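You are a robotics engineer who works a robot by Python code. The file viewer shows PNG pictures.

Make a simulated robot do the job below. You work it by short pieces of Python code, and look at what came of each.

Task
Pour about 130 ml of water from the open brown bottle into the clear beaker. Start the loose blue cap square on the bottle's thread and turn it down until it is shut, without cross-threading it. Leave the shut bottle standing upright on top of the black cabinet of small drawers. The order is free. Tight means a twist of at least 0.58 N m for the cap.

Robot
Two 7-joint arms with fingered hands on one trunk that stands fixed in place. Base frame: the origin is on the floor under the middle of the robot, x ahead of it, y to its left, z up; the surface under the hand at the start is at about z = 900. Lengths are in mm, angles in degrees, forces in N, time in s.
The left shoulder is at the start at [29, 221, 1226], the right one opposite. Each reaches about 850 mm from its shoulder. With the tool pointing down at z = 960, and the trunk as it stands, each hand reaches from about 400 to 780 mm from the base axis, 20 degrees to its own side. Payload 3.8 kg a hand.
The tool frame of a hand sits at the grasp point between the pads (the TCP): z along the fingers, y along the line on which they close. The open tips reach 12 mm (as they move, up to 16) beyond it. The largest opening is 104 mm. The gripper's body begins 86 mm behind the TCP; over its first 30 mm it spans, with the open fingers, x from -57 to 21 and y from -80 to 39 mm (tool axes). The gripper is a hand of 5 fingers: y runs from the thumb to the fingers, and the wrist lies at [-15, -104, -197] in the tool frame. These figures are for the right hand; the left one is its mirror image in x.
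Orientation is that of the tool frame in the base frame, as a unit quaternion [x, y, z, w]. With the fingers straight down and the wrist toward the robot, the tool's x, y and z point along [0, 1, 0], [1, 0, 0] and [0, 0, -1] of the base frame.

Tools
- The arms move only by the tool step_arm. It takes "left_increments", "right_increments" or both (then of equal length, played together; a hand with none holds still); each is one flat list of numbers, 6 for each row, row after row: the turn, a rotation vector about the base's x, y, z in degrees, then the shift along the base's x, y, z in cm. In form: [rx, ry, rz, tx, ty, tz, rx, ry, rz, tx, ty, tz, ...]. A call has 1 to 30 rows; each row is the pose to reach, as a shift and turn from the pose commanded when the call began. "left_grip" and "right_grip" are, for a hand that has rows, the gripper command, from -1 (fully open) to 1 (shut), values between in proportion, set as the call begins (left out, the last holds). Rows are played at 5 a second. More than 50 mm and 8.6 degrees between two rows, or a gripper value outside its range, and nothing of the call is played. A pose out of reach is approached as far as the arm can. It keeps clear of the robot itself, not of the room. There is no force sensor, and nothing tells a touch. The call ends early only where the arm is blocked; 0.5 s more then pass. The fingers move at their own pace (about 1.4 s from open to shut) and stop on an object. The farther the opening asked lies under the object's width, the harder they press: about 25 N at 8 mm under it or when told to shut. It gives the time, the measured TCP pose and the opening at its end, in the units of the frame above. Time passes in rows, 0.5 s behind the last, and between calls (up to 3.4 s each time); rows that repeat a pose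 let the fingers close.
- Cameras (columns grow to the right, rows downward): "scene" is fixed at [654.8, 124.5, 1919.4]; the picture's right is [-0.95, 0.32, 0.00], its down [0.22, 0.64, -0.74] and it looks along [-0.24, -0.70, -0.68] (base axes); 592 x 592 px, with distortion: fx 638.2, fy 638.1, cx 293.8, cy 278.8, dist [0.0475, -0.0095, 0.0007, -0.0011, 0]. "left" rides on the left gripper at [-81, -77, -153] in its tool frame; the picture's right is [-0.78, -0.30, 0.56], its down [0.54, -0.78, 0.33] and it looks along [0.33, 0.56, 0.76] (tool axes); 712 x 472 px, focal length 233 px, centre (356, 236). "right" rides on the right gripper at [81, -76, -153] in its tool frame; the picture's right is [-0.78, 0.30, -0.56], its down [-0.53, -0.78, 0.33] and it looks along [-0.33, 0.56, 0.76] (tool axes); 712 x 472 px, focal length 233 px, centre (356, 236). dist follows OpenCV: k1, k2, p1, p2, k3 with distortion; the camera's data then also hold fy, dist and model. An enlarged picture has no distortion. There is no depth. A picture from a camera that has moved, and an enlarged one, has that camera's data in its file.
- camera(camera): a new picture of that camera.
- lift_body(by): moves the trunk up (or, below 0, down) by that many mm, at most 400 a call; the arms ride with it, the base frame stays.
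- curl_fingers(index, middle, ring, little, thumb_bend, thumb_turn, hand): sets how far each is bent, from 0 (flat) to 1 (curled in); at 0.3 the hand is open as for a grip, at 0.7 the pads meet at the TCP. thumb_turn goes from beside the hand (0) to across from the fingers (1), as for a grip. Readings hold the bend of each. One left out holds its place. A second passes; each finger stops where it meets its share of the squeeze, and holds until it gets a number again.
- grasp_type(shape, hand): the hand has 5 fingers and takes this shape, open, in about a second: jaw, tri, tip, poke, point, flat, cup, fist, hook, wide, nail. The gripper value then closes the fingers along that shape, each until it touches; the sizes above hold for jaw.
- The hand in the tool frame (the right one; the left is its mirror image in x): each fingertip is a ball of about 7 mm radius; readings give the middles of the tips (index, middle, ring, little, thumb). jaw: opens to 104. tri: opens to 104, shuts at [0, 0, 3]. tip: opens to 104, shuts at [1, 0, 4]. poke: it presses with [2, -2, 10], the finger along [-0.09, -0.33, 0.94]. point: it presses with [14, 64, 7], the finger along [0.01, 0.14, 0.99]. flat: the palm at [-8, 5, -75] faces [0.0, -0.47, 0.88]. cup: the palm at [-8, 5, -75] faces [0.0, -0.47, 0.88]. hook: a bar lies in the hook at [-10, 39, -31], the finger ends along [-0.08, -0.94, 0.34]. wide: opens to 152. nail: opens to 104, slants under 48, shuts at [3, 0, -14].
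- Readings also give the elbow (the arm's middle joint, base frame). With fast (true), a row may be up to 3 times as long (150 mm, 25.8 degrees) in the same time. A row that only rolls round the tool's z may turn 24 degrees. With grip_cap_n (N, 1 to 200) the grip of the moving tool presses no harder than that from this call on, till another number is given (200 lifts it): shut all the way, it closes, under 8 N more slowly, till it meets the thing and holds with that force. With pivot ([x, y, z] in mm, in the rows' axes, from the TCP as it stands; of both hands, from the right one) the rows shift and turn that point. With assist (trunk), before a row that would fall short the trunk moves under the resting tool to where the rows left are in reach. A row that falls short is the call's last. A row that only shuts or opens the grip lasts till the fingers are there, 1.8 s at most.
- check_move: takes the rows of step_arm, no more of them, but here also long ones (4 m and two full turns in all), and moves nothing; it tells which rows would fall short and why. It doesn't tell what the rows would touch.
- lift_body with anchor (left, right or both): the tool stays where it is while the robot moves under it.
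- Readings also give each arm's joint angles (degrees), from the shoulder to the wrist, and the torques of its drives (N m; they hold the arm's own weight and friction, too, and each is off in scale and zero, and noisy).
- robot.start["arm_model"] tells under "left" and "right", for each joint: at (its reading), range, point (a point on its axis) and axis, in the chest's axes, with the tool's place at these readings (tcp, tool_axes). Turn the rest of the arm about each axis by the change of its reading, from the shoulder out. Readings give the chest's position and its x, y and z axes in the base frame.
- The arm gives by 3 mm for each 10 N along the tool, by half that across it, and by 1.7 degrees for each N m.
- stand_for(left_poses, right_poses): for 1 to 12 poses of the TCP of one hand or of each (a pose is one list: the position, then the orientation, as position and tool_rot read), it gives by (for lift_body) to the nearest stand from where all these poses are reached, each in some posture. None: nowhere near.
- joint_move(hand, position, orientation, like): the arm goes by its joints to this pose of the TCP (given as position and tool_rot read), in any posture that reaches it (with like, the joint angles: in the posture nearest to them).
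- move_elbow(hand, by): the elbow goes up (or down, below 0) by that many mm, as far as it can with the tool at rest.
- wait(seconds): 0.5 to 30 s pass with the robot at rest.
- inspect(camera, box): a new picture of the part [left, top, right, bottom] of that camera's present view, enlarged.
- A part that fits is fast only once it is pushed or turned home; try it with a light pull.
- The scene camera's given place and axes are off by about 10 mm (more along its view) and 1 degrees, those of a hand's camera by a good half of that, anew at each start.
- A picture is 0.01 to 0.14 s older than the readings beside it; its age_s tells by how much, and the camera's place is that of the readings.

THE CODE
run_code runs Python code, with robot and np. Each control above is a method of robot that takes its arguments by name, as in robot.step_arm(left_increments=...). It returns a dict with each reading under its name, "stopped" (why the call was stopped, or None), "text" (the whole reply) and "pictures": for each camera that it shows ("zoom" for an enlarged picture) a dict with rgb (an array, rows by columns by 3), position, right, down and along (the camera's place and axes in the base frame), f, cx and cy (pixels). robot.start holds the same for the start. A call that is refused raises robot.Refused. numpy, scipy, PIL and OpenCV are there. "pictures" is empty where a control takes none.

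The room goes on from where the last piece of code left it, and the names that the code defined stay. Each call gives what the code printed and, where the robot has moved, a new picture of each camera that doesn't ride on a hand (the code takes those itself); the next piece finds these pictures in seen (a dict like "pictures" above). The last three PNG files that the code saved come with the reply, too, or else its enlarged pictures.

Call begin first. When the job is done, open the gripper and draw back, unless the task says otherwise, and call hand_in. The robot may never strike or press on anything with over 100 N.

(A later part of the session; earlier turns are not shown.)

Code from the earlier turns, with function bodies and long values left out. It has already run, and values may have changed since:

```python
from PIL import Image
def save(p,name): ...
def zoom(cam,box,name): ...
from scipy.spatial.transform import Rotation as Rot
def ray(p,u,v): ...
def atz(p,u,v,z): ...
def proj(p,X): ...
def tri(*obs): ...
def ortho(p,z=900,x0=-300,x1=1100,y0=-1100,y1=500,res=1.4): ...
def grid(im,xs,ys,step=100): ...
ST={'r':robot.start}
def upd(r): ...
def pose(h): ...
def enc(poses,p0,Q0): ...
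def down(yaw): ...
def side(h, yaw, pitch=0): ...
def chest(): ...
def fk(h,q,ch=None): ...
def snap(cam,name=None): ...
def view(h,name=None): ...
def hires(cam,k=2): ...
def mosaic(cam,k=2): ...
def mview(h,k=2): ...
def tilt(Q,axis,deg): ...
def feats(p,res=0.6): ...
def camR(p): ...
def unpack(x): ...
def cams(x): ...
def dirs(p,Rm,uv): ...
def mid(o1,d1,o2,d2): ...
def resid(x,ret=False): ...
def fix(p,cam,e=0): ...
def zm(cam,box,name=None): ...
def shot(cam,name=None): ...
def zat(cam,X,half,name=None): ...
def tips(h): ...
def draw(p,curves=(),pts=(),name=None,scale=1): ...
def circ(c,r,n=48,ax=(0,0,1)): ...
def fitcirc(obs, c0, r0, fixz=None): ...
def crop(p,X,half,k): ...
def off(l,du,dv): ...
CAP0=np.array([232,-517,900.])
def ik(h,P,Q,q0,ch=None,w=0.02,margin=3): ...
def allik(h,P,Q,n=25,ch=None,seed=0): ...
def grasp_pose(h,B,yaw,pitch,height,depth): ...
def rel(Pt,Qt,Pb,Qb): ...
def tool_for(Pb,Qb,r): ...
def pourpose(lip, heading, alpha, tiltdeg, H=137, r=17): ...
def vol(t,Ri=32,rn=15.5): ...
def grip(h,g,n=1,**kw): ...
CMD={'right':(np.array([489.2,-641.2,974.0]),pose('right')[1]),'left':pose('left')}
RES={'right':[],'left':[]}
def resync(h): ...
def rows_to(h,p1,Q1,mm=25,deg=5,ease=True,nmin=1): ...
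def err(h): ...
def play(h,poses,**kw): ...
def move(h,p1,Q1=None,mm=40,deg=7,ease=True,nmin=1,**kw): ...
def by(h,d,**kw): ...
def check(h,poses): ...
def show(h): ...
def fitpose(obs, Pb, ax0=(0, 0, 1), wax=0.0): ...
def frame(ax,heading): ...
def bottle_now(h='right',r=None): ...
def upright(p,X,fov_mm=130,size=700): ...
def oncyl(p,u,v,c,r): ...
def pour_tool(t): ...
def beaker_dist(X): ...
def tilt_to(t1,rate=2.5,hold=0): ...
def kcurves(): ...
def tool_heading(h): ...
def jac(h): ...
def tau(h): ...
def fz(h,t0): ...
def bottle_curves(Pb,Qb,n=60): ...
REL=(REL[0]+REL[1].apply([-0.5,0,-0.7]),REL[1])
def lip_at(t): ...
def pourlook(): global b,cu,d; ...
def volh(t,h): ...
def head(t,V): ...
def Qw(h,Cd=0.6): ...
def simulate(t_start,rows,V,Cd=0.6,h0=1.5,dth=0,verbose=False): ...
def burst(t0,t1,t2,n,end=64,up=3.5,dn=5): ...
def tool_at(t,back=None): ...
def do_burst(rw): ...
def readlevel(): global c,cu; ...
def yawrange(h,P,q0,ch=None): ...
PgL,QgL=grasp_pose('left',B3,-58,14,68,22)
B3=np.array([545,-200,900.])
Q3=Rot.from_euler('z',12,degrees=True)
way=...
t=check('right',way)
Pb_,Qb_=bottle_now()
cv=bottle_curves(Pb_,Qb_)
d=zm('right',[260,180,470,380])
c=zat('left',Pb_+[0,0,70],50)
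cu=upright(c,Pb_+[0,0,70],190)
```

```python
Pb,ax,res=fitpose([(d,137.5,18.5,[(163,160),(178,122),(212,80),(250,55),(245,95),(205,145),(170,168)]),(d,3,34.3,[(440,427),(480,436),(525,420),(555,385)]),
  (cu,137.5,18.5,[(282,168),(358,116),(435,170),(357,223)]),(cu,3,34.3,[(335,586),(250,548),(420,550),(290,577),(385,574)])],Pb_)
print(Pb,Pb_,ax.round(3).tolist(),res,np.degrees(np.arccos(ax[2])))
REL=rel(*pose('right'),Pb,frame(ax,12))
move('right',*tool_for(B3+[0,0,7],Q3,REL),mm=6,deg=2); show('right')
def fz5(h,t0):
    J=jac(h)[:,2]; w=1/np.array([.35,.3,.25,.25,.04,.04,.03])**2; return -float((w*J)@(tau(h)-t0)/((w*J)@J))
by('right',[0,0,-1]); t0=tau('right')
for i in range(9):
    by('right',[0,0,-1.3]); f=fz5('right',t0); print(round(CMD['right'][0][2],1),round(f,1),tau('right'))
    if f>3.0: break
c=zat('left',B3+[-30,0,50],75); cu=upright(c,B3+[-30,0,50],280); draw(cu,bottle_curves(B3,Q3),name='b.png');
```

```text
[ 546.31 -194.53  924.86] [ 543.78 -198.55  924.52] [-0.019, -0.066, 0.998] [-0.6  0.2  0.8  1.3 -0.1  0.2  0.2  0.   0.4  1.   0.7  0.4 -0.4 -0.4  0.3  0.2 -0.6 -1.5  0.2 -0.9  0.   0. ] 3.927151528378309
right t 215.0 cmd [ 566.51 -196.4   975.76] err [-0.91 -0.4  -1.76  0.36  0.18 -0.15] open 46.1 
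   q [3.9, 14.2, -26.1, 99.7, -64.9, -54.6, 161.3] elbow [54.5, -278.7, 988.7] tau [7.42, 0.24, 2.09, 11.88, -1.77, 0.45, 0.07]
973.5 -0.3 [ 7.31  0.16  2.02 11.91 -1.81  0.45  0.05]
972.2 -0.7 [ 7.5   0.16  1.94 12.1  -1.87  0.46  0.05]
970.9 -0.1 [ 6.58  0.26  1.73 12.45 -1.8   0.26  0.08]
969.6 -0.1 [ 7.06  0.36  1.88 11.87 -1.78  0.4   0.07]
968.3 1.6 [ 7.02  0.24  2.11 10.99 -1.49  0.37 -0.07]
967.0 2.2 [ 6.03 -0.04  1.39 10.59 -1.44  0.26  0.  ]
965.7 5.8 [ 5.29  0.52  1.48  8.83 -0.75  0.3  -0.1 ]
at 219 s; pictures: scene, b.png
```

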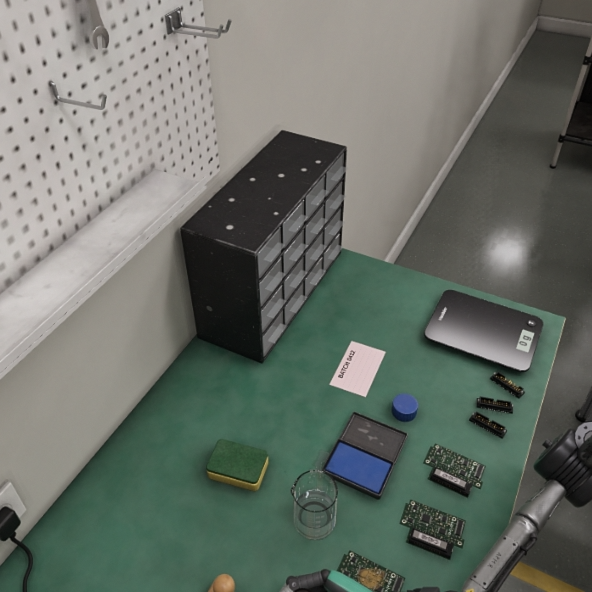

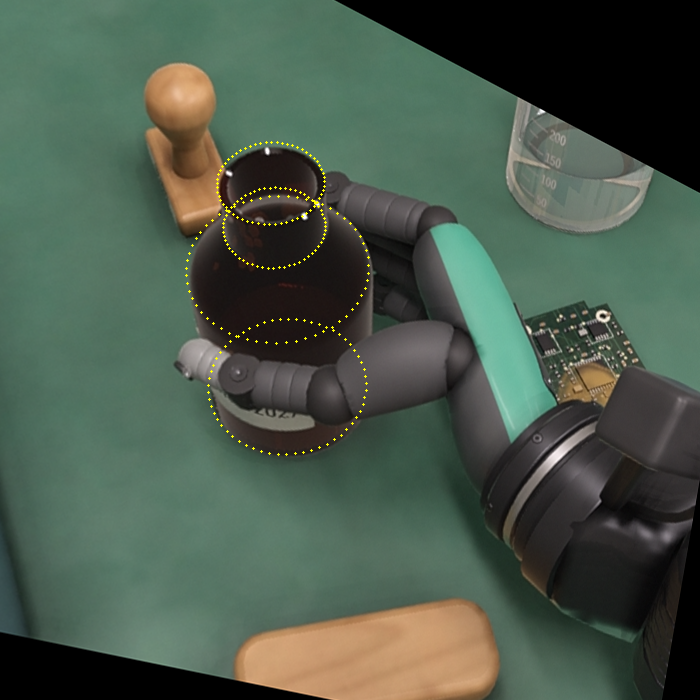

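```python
by('right',[0,0,0.7])
grip('right',1,n=2,grip_cap_n=4); grip('right',-0.9,n=6)
fw=Q3.apply([1,0,0]); by('right',-fw*10+[0,0,8],mm=6,grip_cap_n=200)
c=zat('left',B3+[-30,0,50],75); draw(upright(c,B3+[-30,0,50],280),bottle_curves(B3,Q3),name='a.png')
by('right',-fw*10+[0,0,170],mm=25); show('right')
c=zat('left',B3+[0,0,70],50); cu=upright(c,B3+[0,0,70],190); draw(cu,bottle_curves(B3,Q3),name='b.png');
```

```text
open 49.0 bend [0.53, 0.54, 0.52, 0.52, 0.49, 0.99] tips [[5.5, 29.1, 4.1], [-11.4, 28.0, 4.1], [-28.3, 30.6, -0.4], [-43.4, 34.0, -12.8], [2.3, -38.1, 2.8]]
open 95.8 bend [0.33, 0.32, 0.32, 0.35, 0.33, 0.97] tips [[5.6, 56.4, 4.2], [-11.6, 55.3, 3.8], [-28.0, 56.2, -0.2], [-42.2, 52.1, -16.7], [0.2, -57.7, 1.7]]
right t 226.0 cmd [ 546.95 -200.56 1144.36] err [-1.75 -0.34 -1.36  0.31  0.02 -0.06] open 95.8 
   q [9.4, 14.1, -21.8, 124.5, -45.7, -68.1, 130.6] elbow [83.8, -280.7, 995.3] tau [6.2, 0.44, 1.58, 8.81, -0.96, 0.74, -0.12]
at 226 s; pictures: scene, a.png, b.png
```

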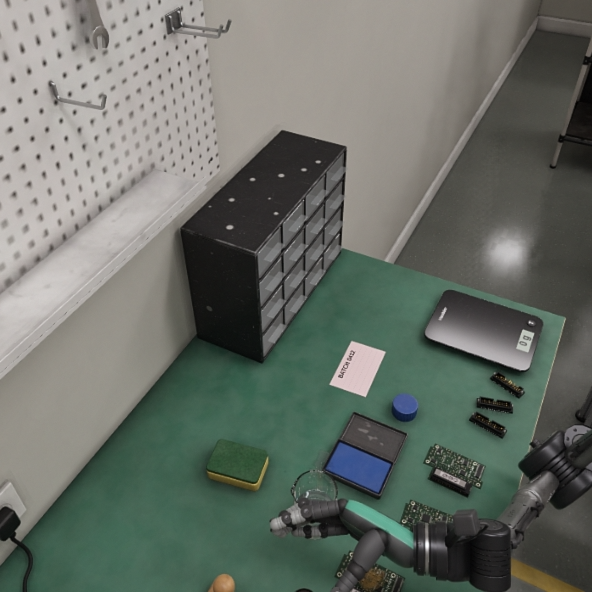

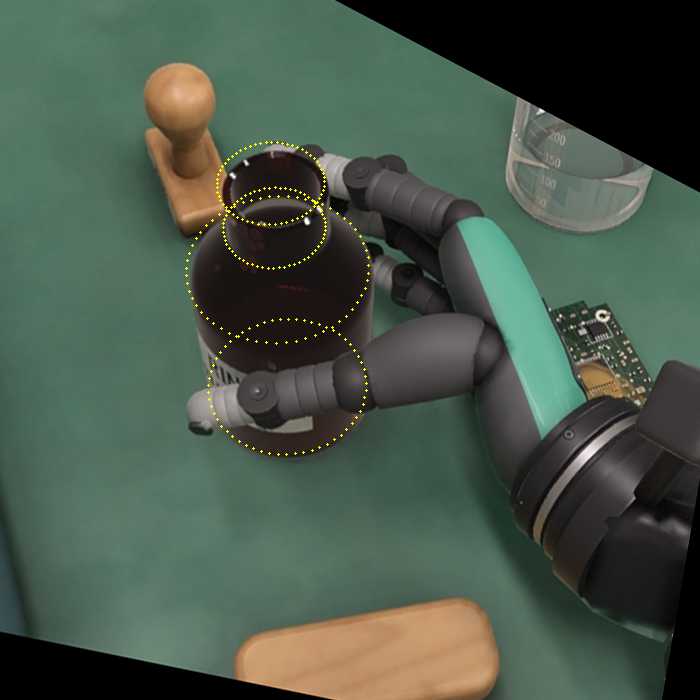

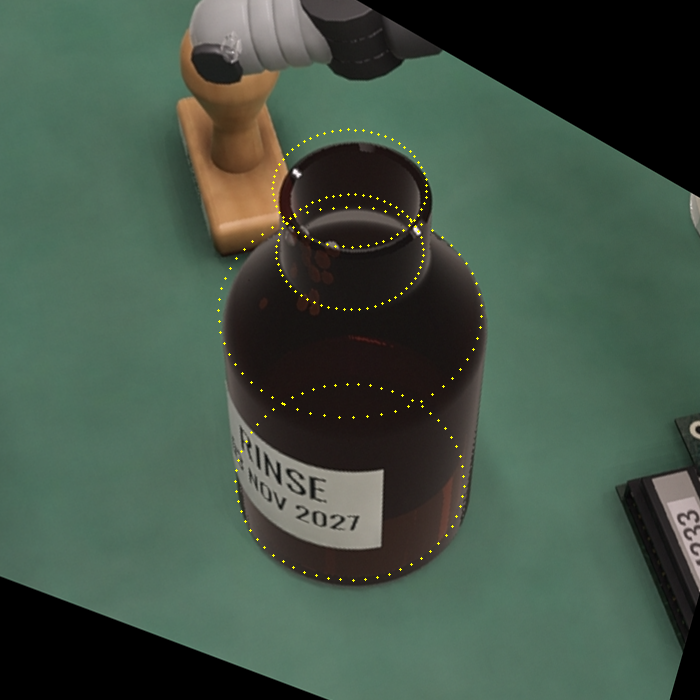

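```python
print('mouth',fitcirc([(cu,[(279,195),(355,141),(433,196),(356,251)])],[545,-200,1037.5],18,1037.5),'base',fitcirc([(cu,[(352,587),(260,540),(445,540),(300,574),(405,574)])],[545,-200,900],34,901))
move('right',[520,-300,1200],side('right',-5,25)); show('right')
Pp,Qp=np.array([400,-430,1220.]),down(-20)
qp,e=ik('right',Pp,Qp,np.array([65,100,-40,115,85,-80,40.]));print(qp,e)
def jpath(h,q1):
    q0=np.array(ST['r'][h+'_joint angles'])
    for a_ in np.linspace(0,1,9):
        p,Rm,pts,_=fk(h,q0+(q1-q0)*a_); print(p.round(0),'w',round((p[0]-p[1])*.707),'elb',pts[3].round(0),'wr',pts[5].round(0))
jpath('right',qp)
```

```text
mouth (array([ 542.36, -198.53, 1037.5 ,   17.84]), array([ 0.6, -0.6,  0.6, -0.6])) base (array([ 542.44, -197.32,  901.  ,   32.03]), array([ 0.2,  0. ,  0. , -0.1, -0.1]))
right t 227.4 cmd [ 520. -300. 1200.] err [-0.7   0.2  -1.6   0.26 -0.32 -0.13] open 95.8 
   q [23.5, 12.0, -12.5, 128.2, -39.3, -97.6, 109.5] elbow [151.6, -276.1, 1019.8] tau [7.05, 2.16, 1.03, 6.16, -0.83, 1.07, -0.02]
[ 64.7   99.52 -39.32 119.59  80.81 -80.91  42.52] 0.001516424262559512
[ 518. -299. 1198.] w 578 elb [ 152. -275. 1017.] wr [ 343. -179. 1268.]
[ 542. -278. 1212.] w 580 elb [ 168. -327. 1043.] wr [ 349. -188. 1281.]
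[ 554. -268. 1214.] w 581 elb [ 175. -375. 1077.] wr [ 355. -204. 1293.]
[ 554. -274. 1209.] w 585 elb [ 171. -418. 1118.] wr [ 359. -225. 1308.]
[ 543. -295. 1202.] w 592 elb [ 157. -454. 1161.] wr [ 360. -252. 1324.]
[ 521. -328. 1198.] w 600 elb [ 132. -483. 1205.] wr [ 357. -286. 1344.]
[ 488. -365. 1199.] w 603 elb [  97. -502. 1245.] wr [ 346. -324. 1367.]
[ 447. -401. 1206.] w 600 elb [  54. -512. 1280.] wr [ 327. -366. 1392.]
[ 400. -430. 1220.] w 587 elb [   4. -511. 1307.] wr [ 297. -408. 1417.]
at 227 s; pictures: scene
```

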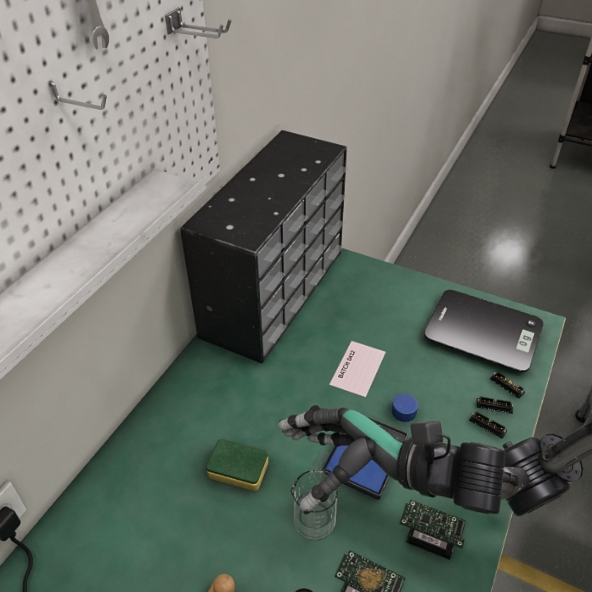

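```python
def jmove(h,P,Q,q):
    r=upd(robot.joint_move(hand=h,position=[float(x) for x in P],orientation=Q.as_quat().tolist(),like=[float(x) for x in q])); CMD[h]=(np.array(P,float),Q); RES[h].clear(); show(h)
    if np.linalg.norm(err(h)[:3])>5: print(r['text'][-300:]); resync(h)
jmove('right',Pp,Qp,qp)
r=upd(robot.grasp_type(shape='tri',hand='right')); print(r['right_fingertips'],r['right_opening'])
grip('right',-0.3,n=4); grip('right',0.15,n=4)
zm('right',[280,190,460,370],'a.png')
c=zat('left',Pp+[0,0,30],60); draw(upright(c,Pp+[0,0,40],200),pts=tips('right'),name='b.png');
zat('scene',Pp+[0,0,30],60,'c.png');
```

```text
right t 230.6 cmd [ 400. -430. 1220.] err [-0.9  -0.3  -0.4  -0.09 -0.07  0.3 ] open 95.9 
   q [60.2, 100.9, -35.1, 119.9, 81.9, -79.7, 42.6] elbow [-0.6, -510.5, 1312.8] tau [3.33, 5.9, 6.23, -3.26, -0.66, 0.54, 0.05]
[[8.6, 57.3, 4.2], [-8.9, 58.6, 4.1], [-25.0, -7.3, -53.5], [-37.1, -9.1, -56.2], [-0.1, -59.7, 1.3]] 97.4
open 69.1 bend [0.44, 0.44, 0.95, 0.96, 0.43, 0.99] tips [[9.0, 40.2, 4.2], [-8.6, 41.1, 4.2], [-24.9, -7.2, -54.9], [-35.4, -7.3, -60.8], [-0.2, -42.1, 3.2]]
open 43.6 bend [0.53, 0.53, 0.95, 0.96, 0.53, 1.0] tips [[9.5, 28.8, 3.9], [-9.3, 29.1, 3.9], [-24.9, -7.2, -54.9], [-37.1, -7.9, -60.9], [-0.1, -29.4, 2.8]]
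at 235 s; pictures: scene, a.png, b.png, c.png
```

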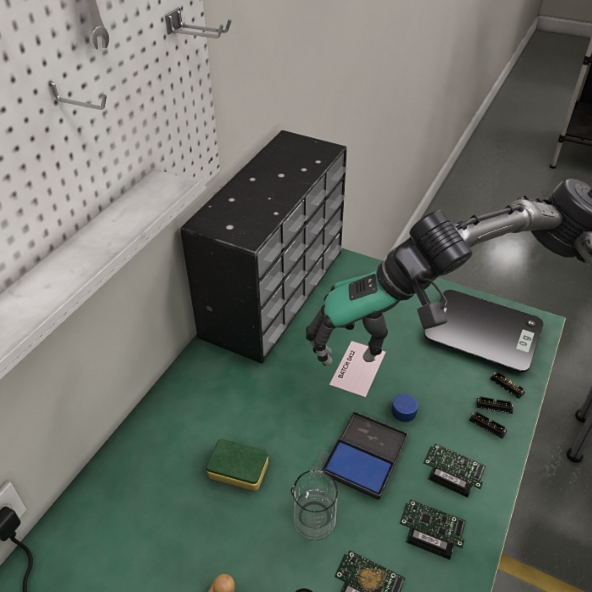

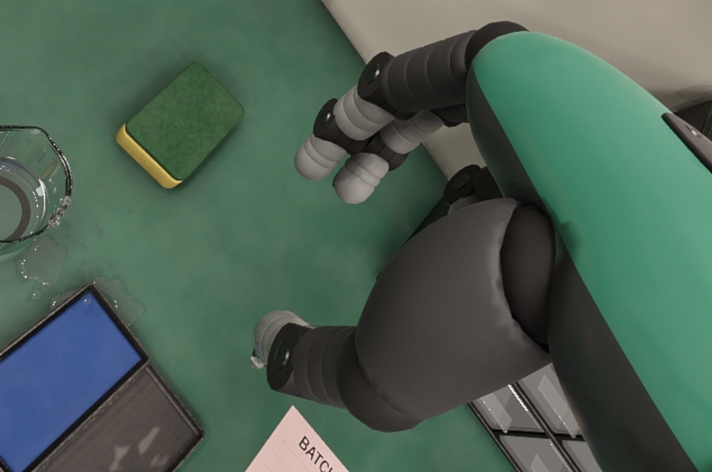

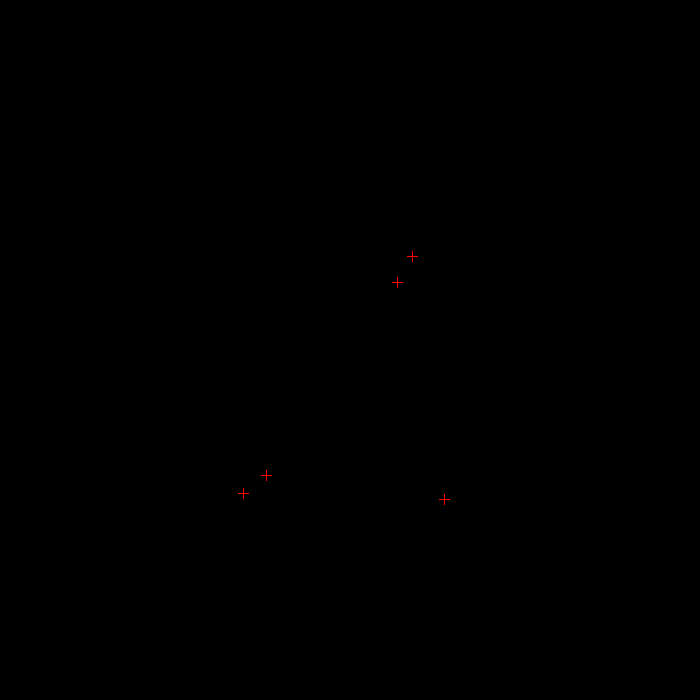

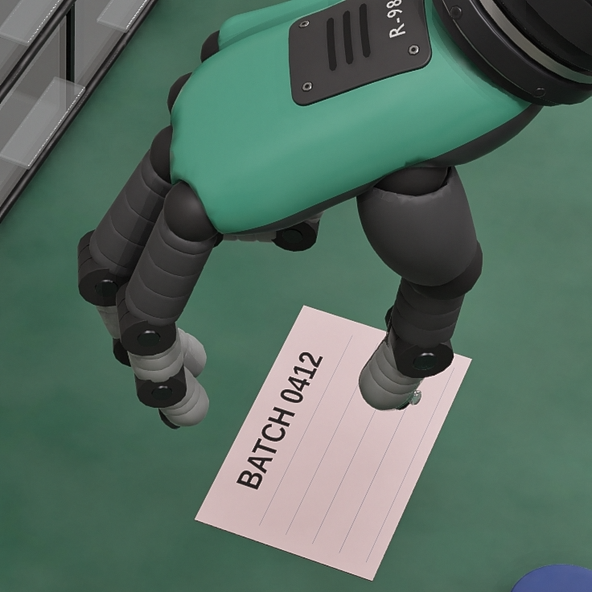

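```python
B3=np.array([542.4,-198.0,900.])
for yaw in (-35,-45,-58):
    PgL,QgL=grasp_pose('left',B3,yaw,14,68,22); print(yaw,PgL,'wrist',PgL+QgL.apply([15,-104,-197]))
    for q0 in ([35,-5,-60,70,-50,-45,150],[50,0,-80,70,140,50,0]):
        q,e=ik('left',PgL,QgL,np.array(q0,float)); print('  ',q,round(e,1),fk('left',q)[2][3])
        q,e=ik('left',PgL+[-15,15,150],QgL,q); print('    up',q,round(e,1),fk('left',q)[2][3])
show('left')
```

```text
-35 [ 560.42 -210.62  968.  ] wrist [ 341.22 -184.09 1001.1 ]
   [ 33.28 -20.   -60.92  54.15 -60.6  -62.51 169.  ] 2.3 [ 170.6    96.22 1050.9 ]
    up [ 34.16 -17.87 -56.11  81.41 -51.18 -73.41 143.48] 0.0 [ 178.34  107.4  1050.29]
   [ 45.24 -16.73 -79.65  52.67 138.75  70.91  -2.45] 0.0 [ 210.17  108.45 1076.39]
    up [ 51.03  -9.8  -71.63  81.39 147.57  84.35 -24.1 ] 0.0 [ 240.26  143.05 1091.85]
-45 [ 557.96 -213.56  968.  ] wrist [ 346.69 -149.37 1001.1 ]
   [ 31.83 -13.46 -60.95  62.28 -57.33 -52.81 164.55] 0.0 [ 171.17  127.29 1036.4 ]
    up [ 34.48 -11.14 -56.28  88.37 -41.42 -65.93 138.42] 0.0 [ 185.63  139.86 1041.54]
   [ 45.91  -8.69 -80.98  62.26 140.78  62.6   -5.14] 0.0 [ 220.94  147.41 1068.8 ]
    up [ 52.62  -2.52 -72.88  88.36 154.1   75.92 -25.82] 0.0 [ 250.56  179.33 1092.78]
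-58 [ 554.06 -216.66  968.  ] wrist [ 362.65 -106.59 1001.1 ]
   [ 31.88  -6.05 -60.16  69.26 -49.31 -38.8  157.26] 0.0 [ 176.53  164.12 1028.3 ]
    up [ 38.6   -1.62 -57.82  93.92 -25.53 -56.51 134.05] 0.0 [ 206.7   187.14 1045.99]
   [ 48.68  -0.47 -83.2   69.25 143.87  49.63  -6.05] 0.0 [ 235.13  188.65 1072.72]
    up [ 51.84   4.8  -70.55  93.91 161.    61.55 -31.66] 0.0 [ 251.02  217.06 1088.72]
left t 235.2 cmd [ 520.   40. 1200.] err [-0.4  -0.2   0.1  -0.    0.    0.18] open 103.8 
   q [86.3, 34.1, -61.6, 95.0, 78.5, -79.4, 12.9] elbow [276.5, 365.1, 1257.1] tau [13.55, 0.24, 8.8, -1.37, -0.21, 0.61, 0.07]
at 235 s; pictures: none, as the robot has not moved
```

```python
PgL,QgL=grasp_pose('left',B3,-60,14,68,21); fwL=np.array([np.cos(np.radians(-60)),np.sin(np.radians(-60)),0])
Ph=PgL-fwL*70+[0,0,190]
ql,e=ik('left',Ph,QgL,np.array([38,3,-55,100,-20,-55,130.])); print(ql,e); jpath('left',ql)
jmove('left',Ph,QgL,ql)
shot('left','a.png')
print(check('left',[(PgL-fwL*15+[0,0,130],QgL),(PgL-fwL*10+[0,0,30],QgL),(PgL,QgL)]))
```

```text
[ 37.67   6.05 -54.13 108.48 -16.54 -61.17 126.5 ] 0.0023655201402307787
[ 519.   39. 1201.] w 339 elb [ 277.  363. 1259.] wr [ 455.  123. 1398.]
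[ 530.   10. 1169.] w 368 elb [ 282.  347. 1231.] wr [ 451.   95. 1360.]
[ 538.  -21. 1144.] w 395 elb [ 284.  331. 1201.] wr [ 442.   69. 1324.]
[ 542.  -52. 1126.] w 420 elb [ 281.  314. 1172.] wr [ 429.   46. 1292.]
[ 543.  -83. 1117.] w 442 elb [ 273.  297. 1142.] wr [ 412.   24. 1263.]
[ 540. -110. 1116.] w 460 elb [ 262.  280. 1114.] wr [ 393.    5. 1239.]
[ 535. -133. 1124.] w 472 elb [ 247.  263. 1088.] wr [ 372.  -12. 1219.]
[ 527. -149. 1138.] w 478 elb [ 228.  245. 1064.] wr [ 351.  -27. 1203.]
[ 518. -156. 1158.] w 476 elb [ 205.  227. 1043.] wr [ 330.  -39. 1191.]
left t 238.6 cmd [ 517.9  -155.56 1158.  ] err [-0.5   1.96  0.2  -0.05  0.09  0.09] open 103.8 
   q [65.3, 18.1, -79.2, 108.3, -6.8, -66.6, 156.0] elbow [277.4, 286.1, 1152.0] tau [11.87, -1.86, 8.66, 1.13, -1.1, 0.2, -0.03]
every row is in reach
left fingertips at the last pose, as now bent (base frame): [[605.0, -191.0, 973.0], [605.0, -188.0, 956.0], [601.0, -180.0, 941.0], [588.0, -163.0, 931.0], [503.0, -247.0, 968.0]]
at 239 s; pictures: scene, a.png
```

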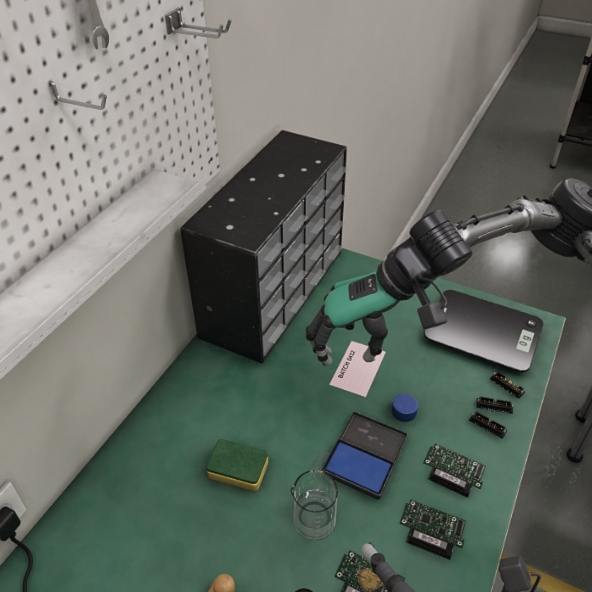

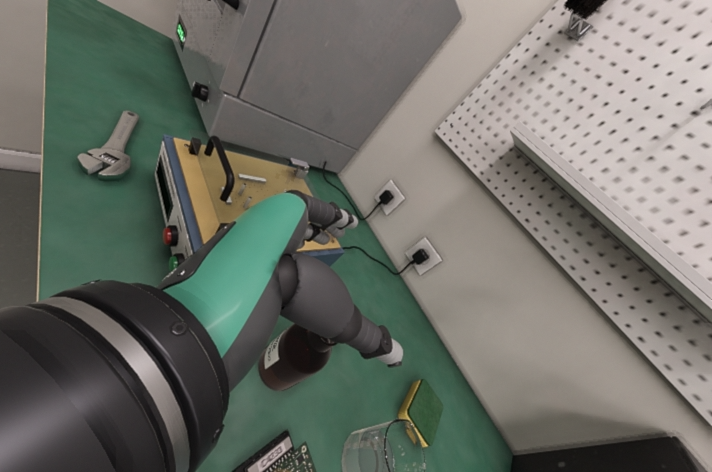

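```python
upd(robot.move_elbow(hand='left',by=-95)); show('left')
move('left',PgL-fwL*25+[0,0,130],QgL,mm=25); show('left')
a=zm('left',[220,250,420,430]); draw(a,bottle_curves(B3,Q3),name='a.png')
b=zat('right',B3+[0,0,70],70); draw(b,bottle_curves(B3,Q3),name='b.png');
```

```text
left t 239.8 cmd [ 517.9  -155.56 1158.  ] err [-0.4   1.86  0.1   0.22  0.23  0.04] open 103.8 
   q [39.9, 7.7, -56.2, 108.3, -15.6, -61.8, 129.2] elbow [213.9, 235.7, 1051.6] tau [10.65, -4.38, 5.2, 3.23, -0.92, 0.62, -0.02]
left t 241.3 cmd [ 540.4  -194.54 1098.  ] err [-1.6   1.24 -0.3   0.06  0.13 -0.03] open 103.8 
   q [38.1, 1.9, -59.1, 93.7, -24.4, -52.5, 136.1] elbow [205.8, 204.0, 1047.8] tau [10.93, -5.82, 5.41, 4.01, -0.9, 0.51, -0.11]
at 241 s; pictures: scene, a.png, b.png
```

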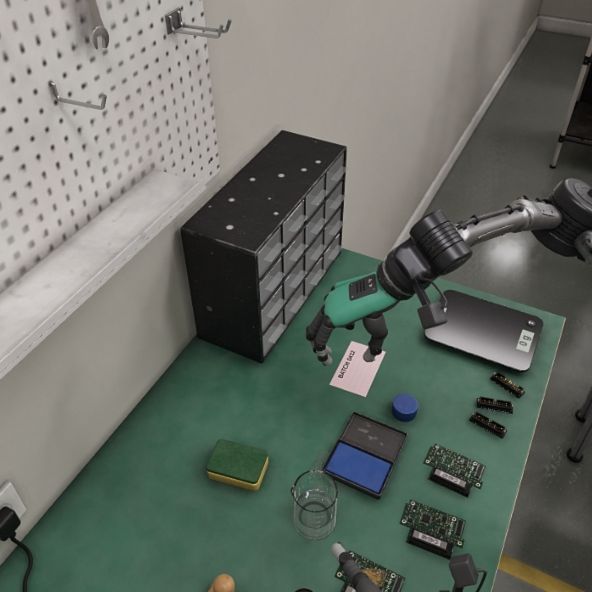

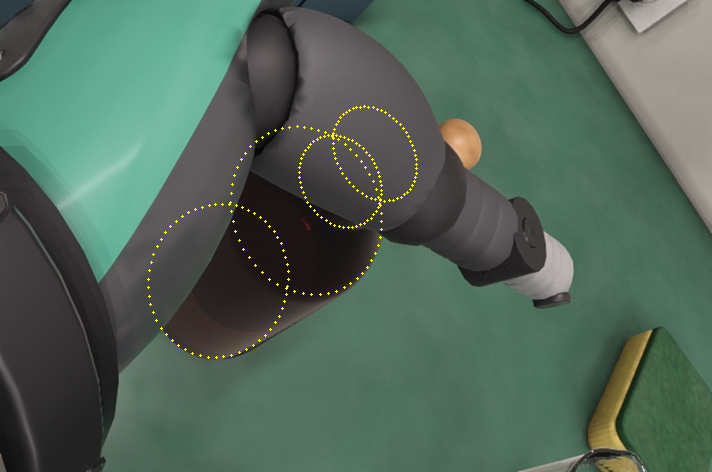

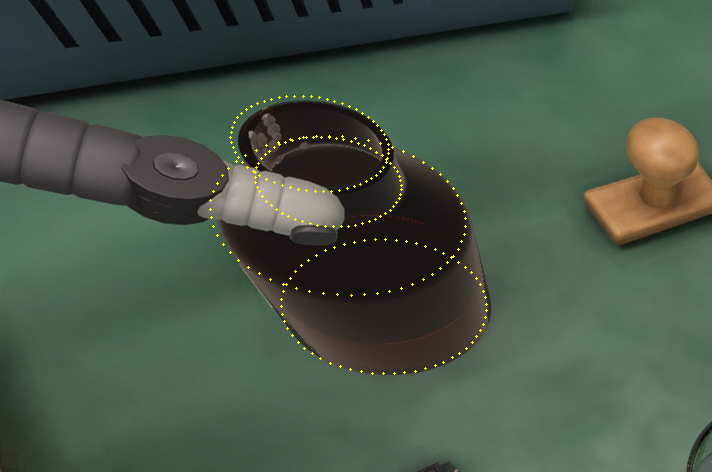

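```python
ok=move('left',PgL-fwL*14+[0,0,45],QgL,mm=18); show('left')
if ok: ok=move('left',PgL-fwL*10+[0,0,2],QgL,mm=10); show('left')
a=zm('left',[240,170,440,380]); draw(a,bottle_curves(B3,Q3),name='a.png')
b=zat('right',B3+[-60,20,60],90); draw(b,bottle_curves(B3,Q3),name='b.png');
```

```text
left t 243.5 cmd [ 545.9  -204.06 1013.  ] err [ 0.3  -0.54  0.6   0.06  0.13 -0.03] open 103.8 
   q [32.9, -0.9, -60.2, 81.0, -37.6, -42.2, 146.8] elbow [182.2, 190.1, 1031.1] tau [10.1, -6.31, 4.32, 5.08, -0.81, 0.22, -0.09]
left t 245.2 cmd [ 547.9  -207.53  970.  ] err [ 0.1   1.33 -0.1   0.02  0.24 -0.04] open 103.8 
   q [32.4, -2.2, -62.2, 73.0, -45.6, -38.2, 156.5] elbow [177.6, 184.6, 1030.3] tau [9.79, -6.96, 4.21, 4.7, -0.87, 0.13, -0.02]
at 245 s; pictures: scene, a.png, b.png
```

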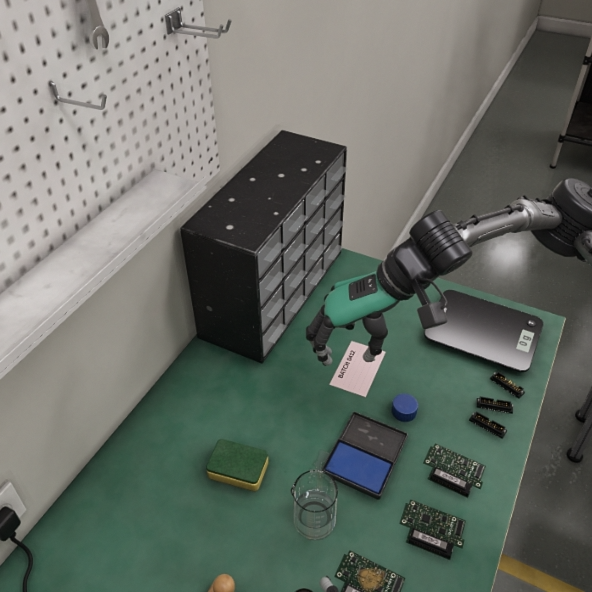

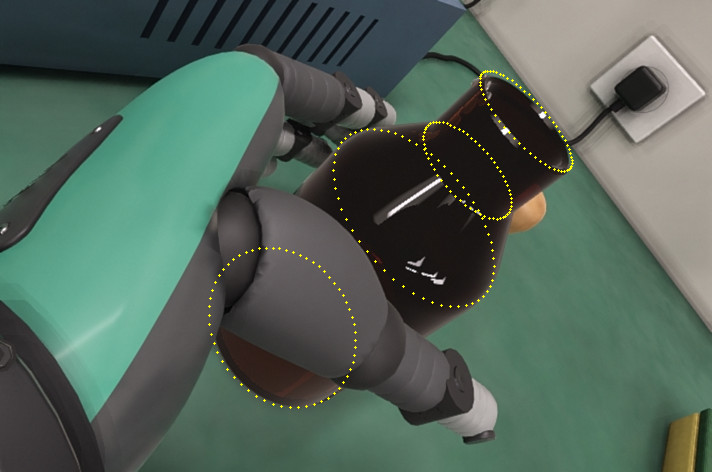

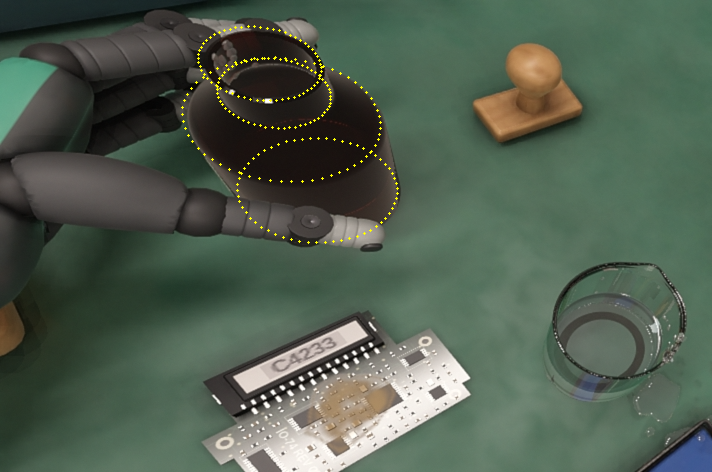

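```python
move('left',PgL+[0,-0.5,0],QgL,mm=4); show('left')
LB=[290,160,450,330]
l0=zm('left',LB); draw(l0,bottle_curves(B3,Q3),name='a.png'); r0=zat('right',B3+[0,0,70],55)
grip('left',-0.6,n=3); grip('left',1,n=6,grip_cap_n=8); grip('left',1,n=6,grip_cap_n=200); show('left')
l1=zm('left',LB); draw(l1,bottle_curves(B3,Q3),name='b.png'); r1=zat('right',B3+[0,0,70],55)
Image.fromarray(np.concatenate([draw(r0,bottle_curves(B3,Q3)),draw(r1,bottle_curves(B3,Q3))],0)).save('c.png')
```

```text
left t 247.1 cmd [ 552.9  -216.69  968.  ] err [ 0.   -1.01  0.5   0.02  0.24 -0.04] open 103.8 
   q [39.1, -2.2, -70.0, 68.8, -43.3, -41.2, 164.5] elbow [201.5, 181.8, 1048.7] tau [11.24, -5.69, 4.87, 3.93, -0.91, 0.04, -0.05]
open 72.6 bend [0.43, 0.43, 0.44, 0.43, 0.42, 0.99] tips [[-6.5, 42.0, 3.8], [11.5, 42.6, 3.7], [27.2, 40.4, 0.6], [43.1, 45.3, -12.8], [-0.2, -40.6, 4.2]]
open 52.2 bend [0.51, 0.5, 0.48, 0.46, 0.5, 1.0] tips [[-5.8, 31.9, 4.1], [11.2, 33.1, 4.3], [27.0, 35.9, -0.4], [41.7, 40.1, -12.0], [0.5, -33.8, 3.5]]
open 48.6 bend [0.52, 0.51, 0.48, 0.46, 0.5, 1.0] tips [[-6.1, 31.2, 3.1], [10.7, 31.8, 4.5], [27.0, 35.9, -0.4], [42.1, 41.3, -12.3], [-0.9, -30.4, 2.0]]
left t 253.7 cmd [ 552.9  -216.69  968.  ] err [ 0.4  -0.31  0.    0.14  0.09  0.04] open 48.6 
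   q [39.0, -2.0, -70.0, 69.1, -43.4, -41.2, 164.4] elbow [202.9, 185.9, 1049.6] tau [9.84, -4.32, 4.89, 3.62, -0.71, -0.33, -0.09]
at 254 s; pictures: scene, a.png, b.png, c.png
```

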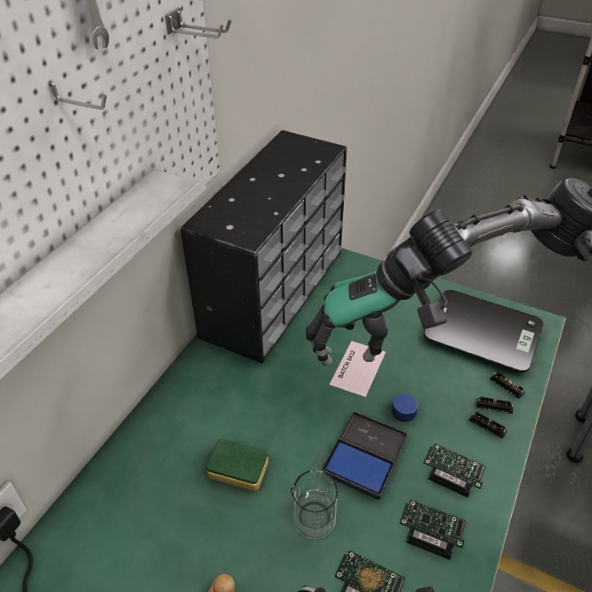

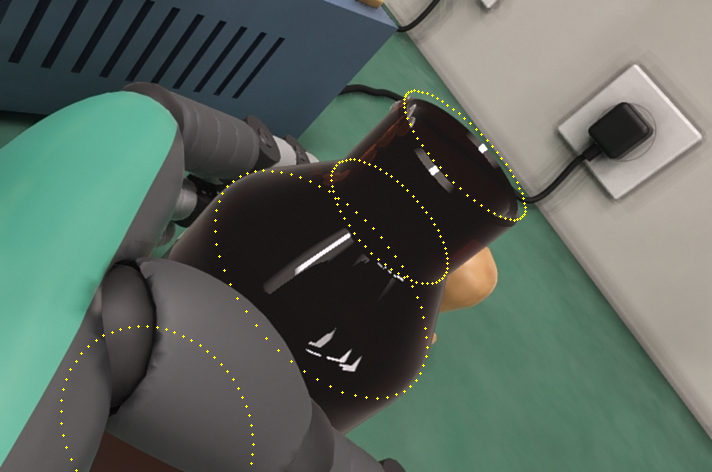

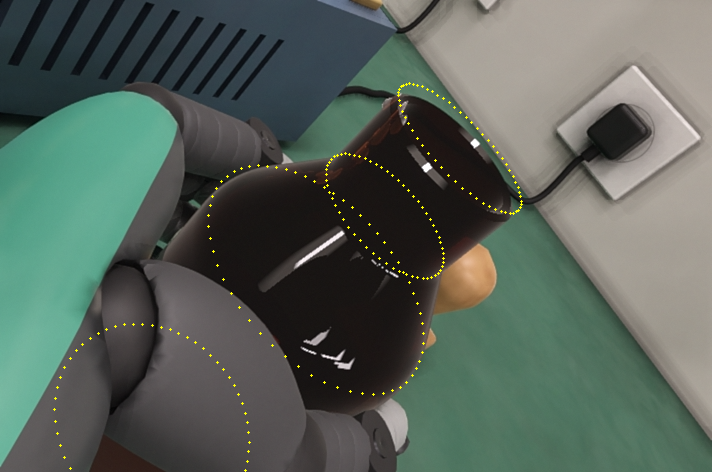

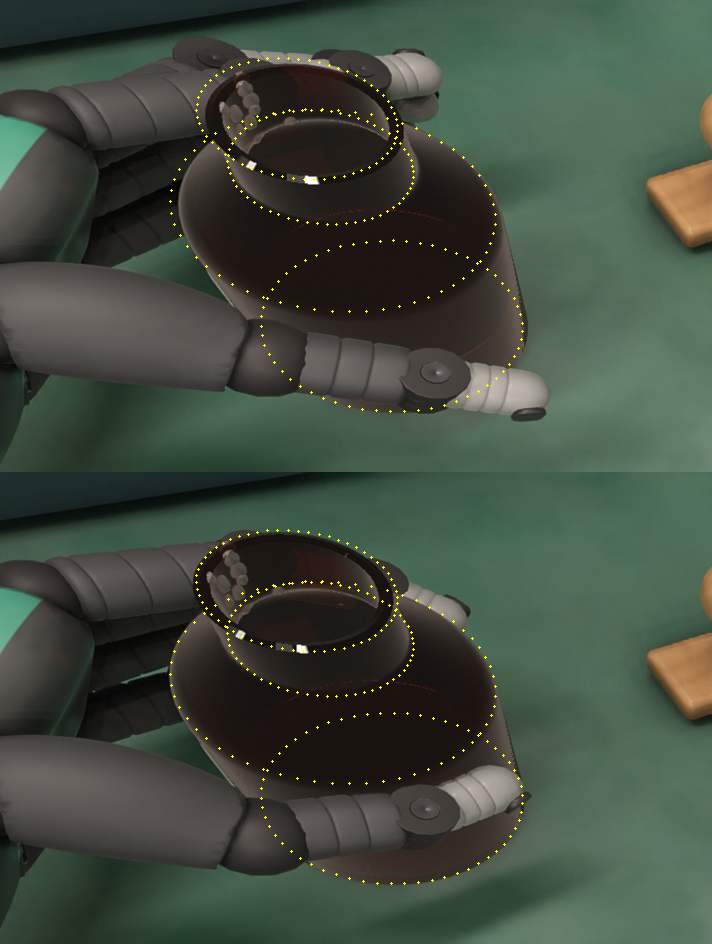

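```python
QC=down(-45)
print(check('right',[(CAP0+[0,0,200],QC),(CAP0+[0,0,80],QC),(CAP0+[0,0,17],QC)]))
grip('right',-0.3,n=3)
move('right',CAP0+[0,0,200],QC); move('right',CAP0+[0,0,75],QC,mm=25); show('right')
def cap_curves(P,ax=(0,0,1),H=24,r=23.5):
    ax=np.array(ax,float); return [circ(P+ax*z,r,60,ax) for z in (0,H)]
d=zat('right',CAP0+[0,0,12],55); draw(d,cap_curves(CAP0),name='a.png')
b=zat('scene',CAP0+[0,0,30],50); draw(b,cap_curves(CAP0),name='b.png');
```

```text
every row is in reach
right fingertips at the last pose, as now bent (base frame): [[259.0, -531.0, 913.0], [246.0, -544.0, 913.0], [209.0, -530.0, 972.0], [200.0, -538.0, 978.0], [211.0, -496.0, 914.0]]
open 67.3 bend [0.44, 0.44, 0.95, 0.96, 0.45, 0.99] tips [[9.1, 40.9, 4.4], [-8.2, 41.6, 3.8], [-24.9, -7.2, -54.9], [-37.1, -7.9, -60.9], [0.2, -41.6, 3.2]]
right t 259.9 cmd [ 232. -517.  975.] err [-0.2   0.3  -1.4  -0.19  0.17  0.18] open 67.3 
   q [68.8, 130.7, -99.2, 137.0, 37.6, -44.9, 79.2] elbow [-140.6, -465.1, 1336.0] tau [-1.12, 4.57, 5.07, 0.07, -0.49, 0.21, -0.02]
at 260 s; pictures: scene, a.png, b.png
```

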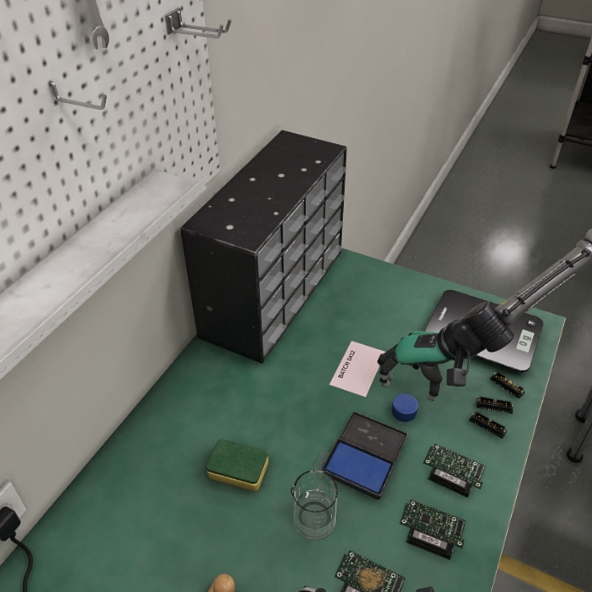

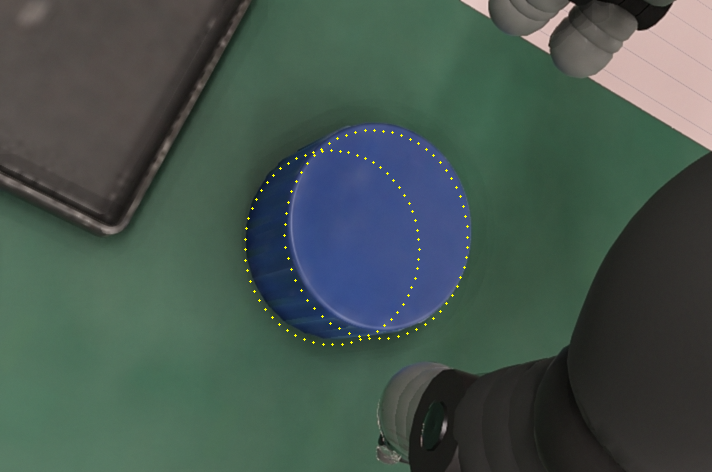

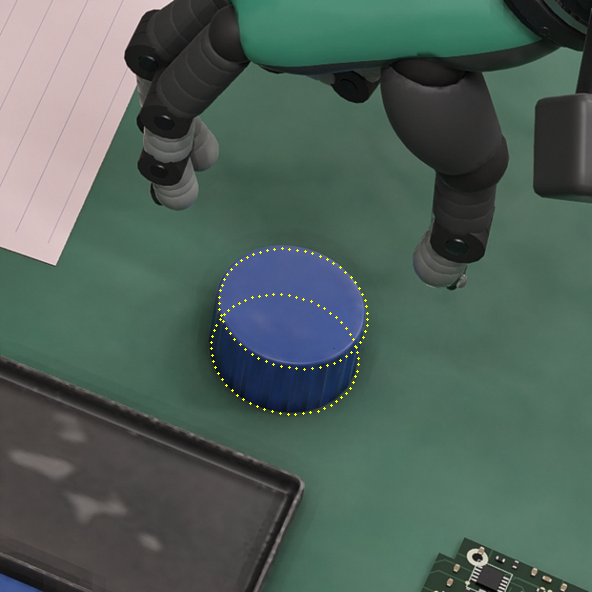

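```python
print(fitcirc([(d,[(290,225),(378,123),(471,225),(385,331),(440,148),(320,305)])],[232,-517,925],23,925),fitcirc([(d,[(245,245),(330,340),(270,310),(265,183)])],[232,-517,900],23,900))
CAP0=np.array([232.7,-517.8,900.]); yv=QC.apply([0,1,0])
move('right',CAP0-yv*0.5+[0,0,35],QC,mm=15); move('right',CAP0-yv*0.5+[0,0,18.5],QC,mm=6); show('right')
CB=[310,230,410,330]
d=zm('right',CB); draw(d,cap_curves(CAP0,H=25,r=23.2),name='a.png')
grip('right',0.0,n=2); grip('right',1,n=6,grip_cap_n=6); grip('right',1,n=4,grip_cap_n=18); show('right')
capref=zm('right',CB); draw(capref,cap_curves(CAP0,H=25,r=23.2),name='b.png')
by('right',[0,0,30],mm=8); show('right'); d=zm('right',CB,'c.png')
```

```text
(array([ 233.18, -518.21,  925.  ,   23.65]), array([-0.3, -0.1, -0.3, -0.1,  0.4,  0.4])) (array([ 232.67, -517.11,  900.  ,   23.21]), array([ 0.1,  0. , -0.1, -0. ]))
right t 262.7 cmd [ 232.35 -517.45  918.5 ] err [ 0.15 -0.45 -0.2  -0.15  0.06  0.18] open 67.3 
   q [72.3, 124.1, -110.8, 131.8, 24.9, -43.2, 87.9] elbow [-116.1, -477.7, 1311.3] tau [-0.32, 3.92, 4.87, 1.13, -0.62, 0.06, 0.04]
open 51.5 bend [0.5, 0.5, 0.95, 0.96, 0.51, 1.0] tips [[8.9, 33.9, 4.0], [-8.6, 32.9, 3.3], [-24.9, -7.2, -54.9], [-35.9, -7.9, -62.0], [-0.3, -34.3, 3.0]]
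open 39.8 bend [0.55, 0.55, 1.0, 1.0, 0.54, 1.0] tips [[8.9, 27.6, 4.2], [-8.8, 25.7, 3.5], [-24.8, -6.7, -63.9], [-36.1, -7.7, -68.4], [0.0, -28.5, 3.0]]
open 37.1 bend [0.55, 0.56, 1.0, 1.0, 0.55, 1.0] tips [[9.0, 26.3, 4.2], [-9.5, 25.1, 4.4], [-25.1, -4.4, -65.2], [-36.5, -5.1, -70.3], [0.3, -28.3, 2.4]]
right t 267.1 cmd [ 232.35 -517.45  918.5 ] err [ 0.25 -0.25  0.1  -0.15  0.06  0.18] open 37.1 
   q [72.3, 124.1, -110.8, 131.8, 24.9, -43.3, 87.9] elbow [-116.1, -477.7, 1311.3] tau [-0.73, 4.54, 4.97, 1.16, -0.56, 0.03, 0.0]
right t 268.6 cmd [ 232.35 -517.45  948.5 ] err [-0.05  0.95  1.1  -0.19  0.17  0.18] open 36.8 
   q [69.9, 127.9, -104.1, 135.0, 31.8, -44.0, 83.1] elbow [-127.9, -468.7, 1326.5] tau [-1.21, 4.84, 5.01, 0.86, -0.51, 0.08, -0.03]
at 269 s; pictures: scene, a.png, b.png, c.png
```

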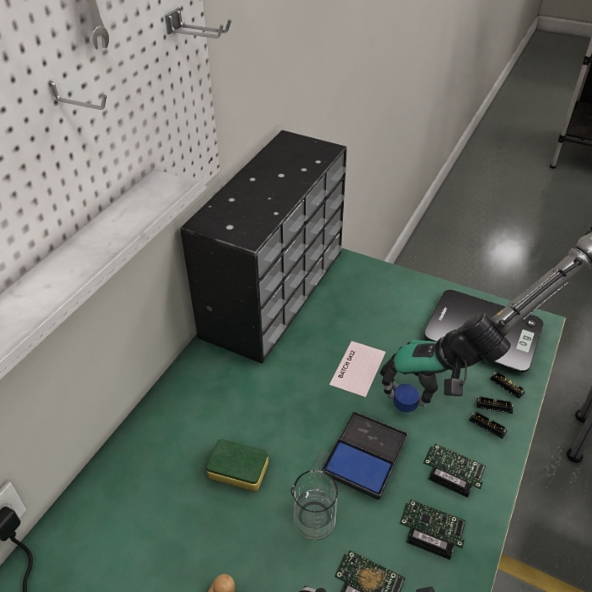

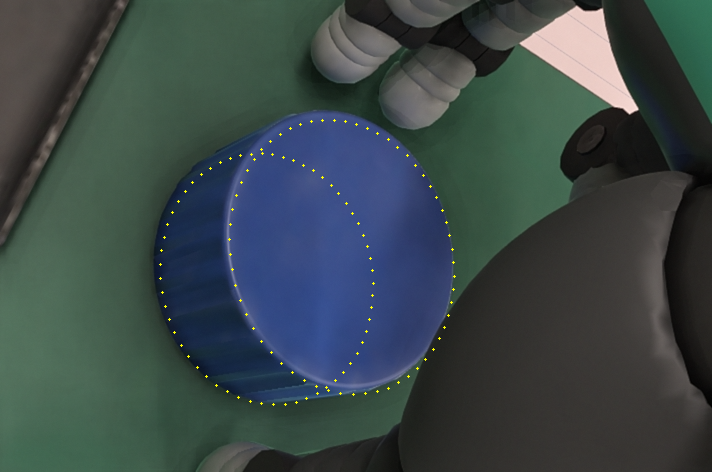

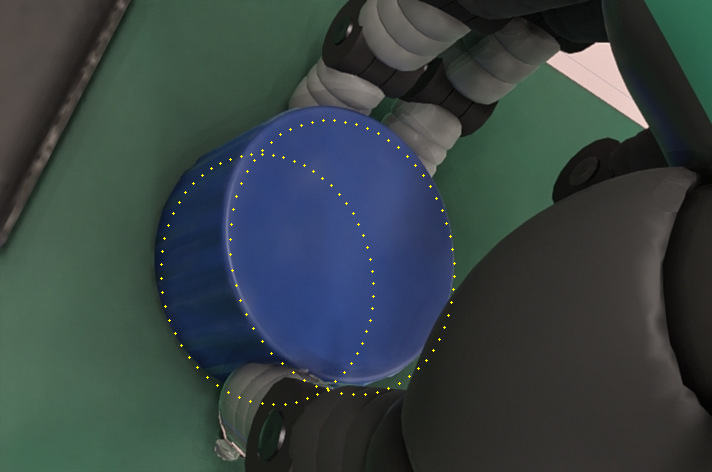

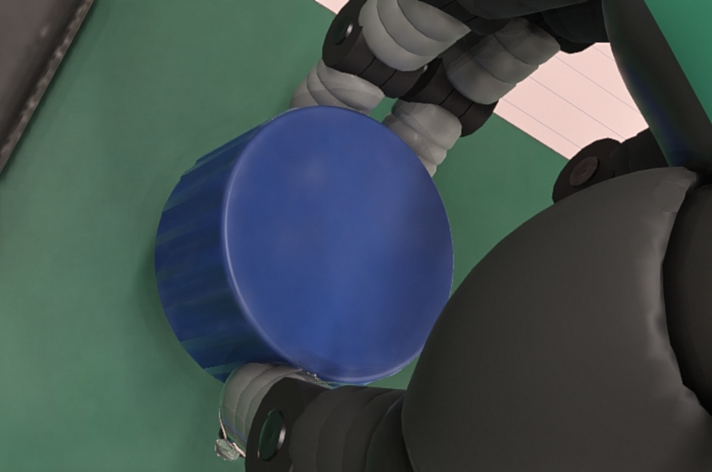

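```python
M0=np.array([541.5,-196.8,1037.5])
way=[(CAP0+[0,0,215],QC),(np.array([400,-380,1130.]),down(0)),(M0+[0,0,90],down(60)),(M0+[0,0,48],down(60))]
t=check('right',way+[(M0+[0,0,48],down(100))]); print(t)
if t.startswith('every'):
    for w in way:
        if not move('right',*w,mm=35,deg=7): break
    show('right'); show('left')
    c=zat('left',M0+[0,0,15],75); cu=upright(c,M0+[0,0,15],100); draw(cu,name='b.png')
    d=zm('right',[300,220,440,360],'c.png')
```

```text
every row is in reach
right fingertips at the last pose, as now bent (base frame): [[528.0, -173.0, 1081.0], [547.0, -170.0, 1081.0], [567.0, -196.0, 1150.0], [579.0, -195.0, 1155.0], [546.0, -224.0, 1082.0]]
right t 276.8 cmd [ 541.5 -196.8 1085.5] err [-0.5   0.8   0.5   0.03  0.11 -0.16] open 36.1 
   q [68.3, 50.6, -55.3, 87.7, 92.2, -72.5, -29.9] elbow [214.0, -432.3, 1208.2] tau [9.74, 3.24, 6.59, 2.0, 0.54, 0.77, -0.02]
left t 276.8 cmd [ 552.9  -216.69  968.  ] err [0.8  0.29 0.2  0.14 0.09 0.04] open 48.2 
   q [39.0, -1.9, -70.0, 69.4, -43.1, -41.4, 164.0] elbow [204.9, 180.8, 1046.1] tau [10.68, -6.19, 5.23, 3.48, -0.76, -0.03, 0.0]
at 277 s; pictures: scene, b.png, c.png
```

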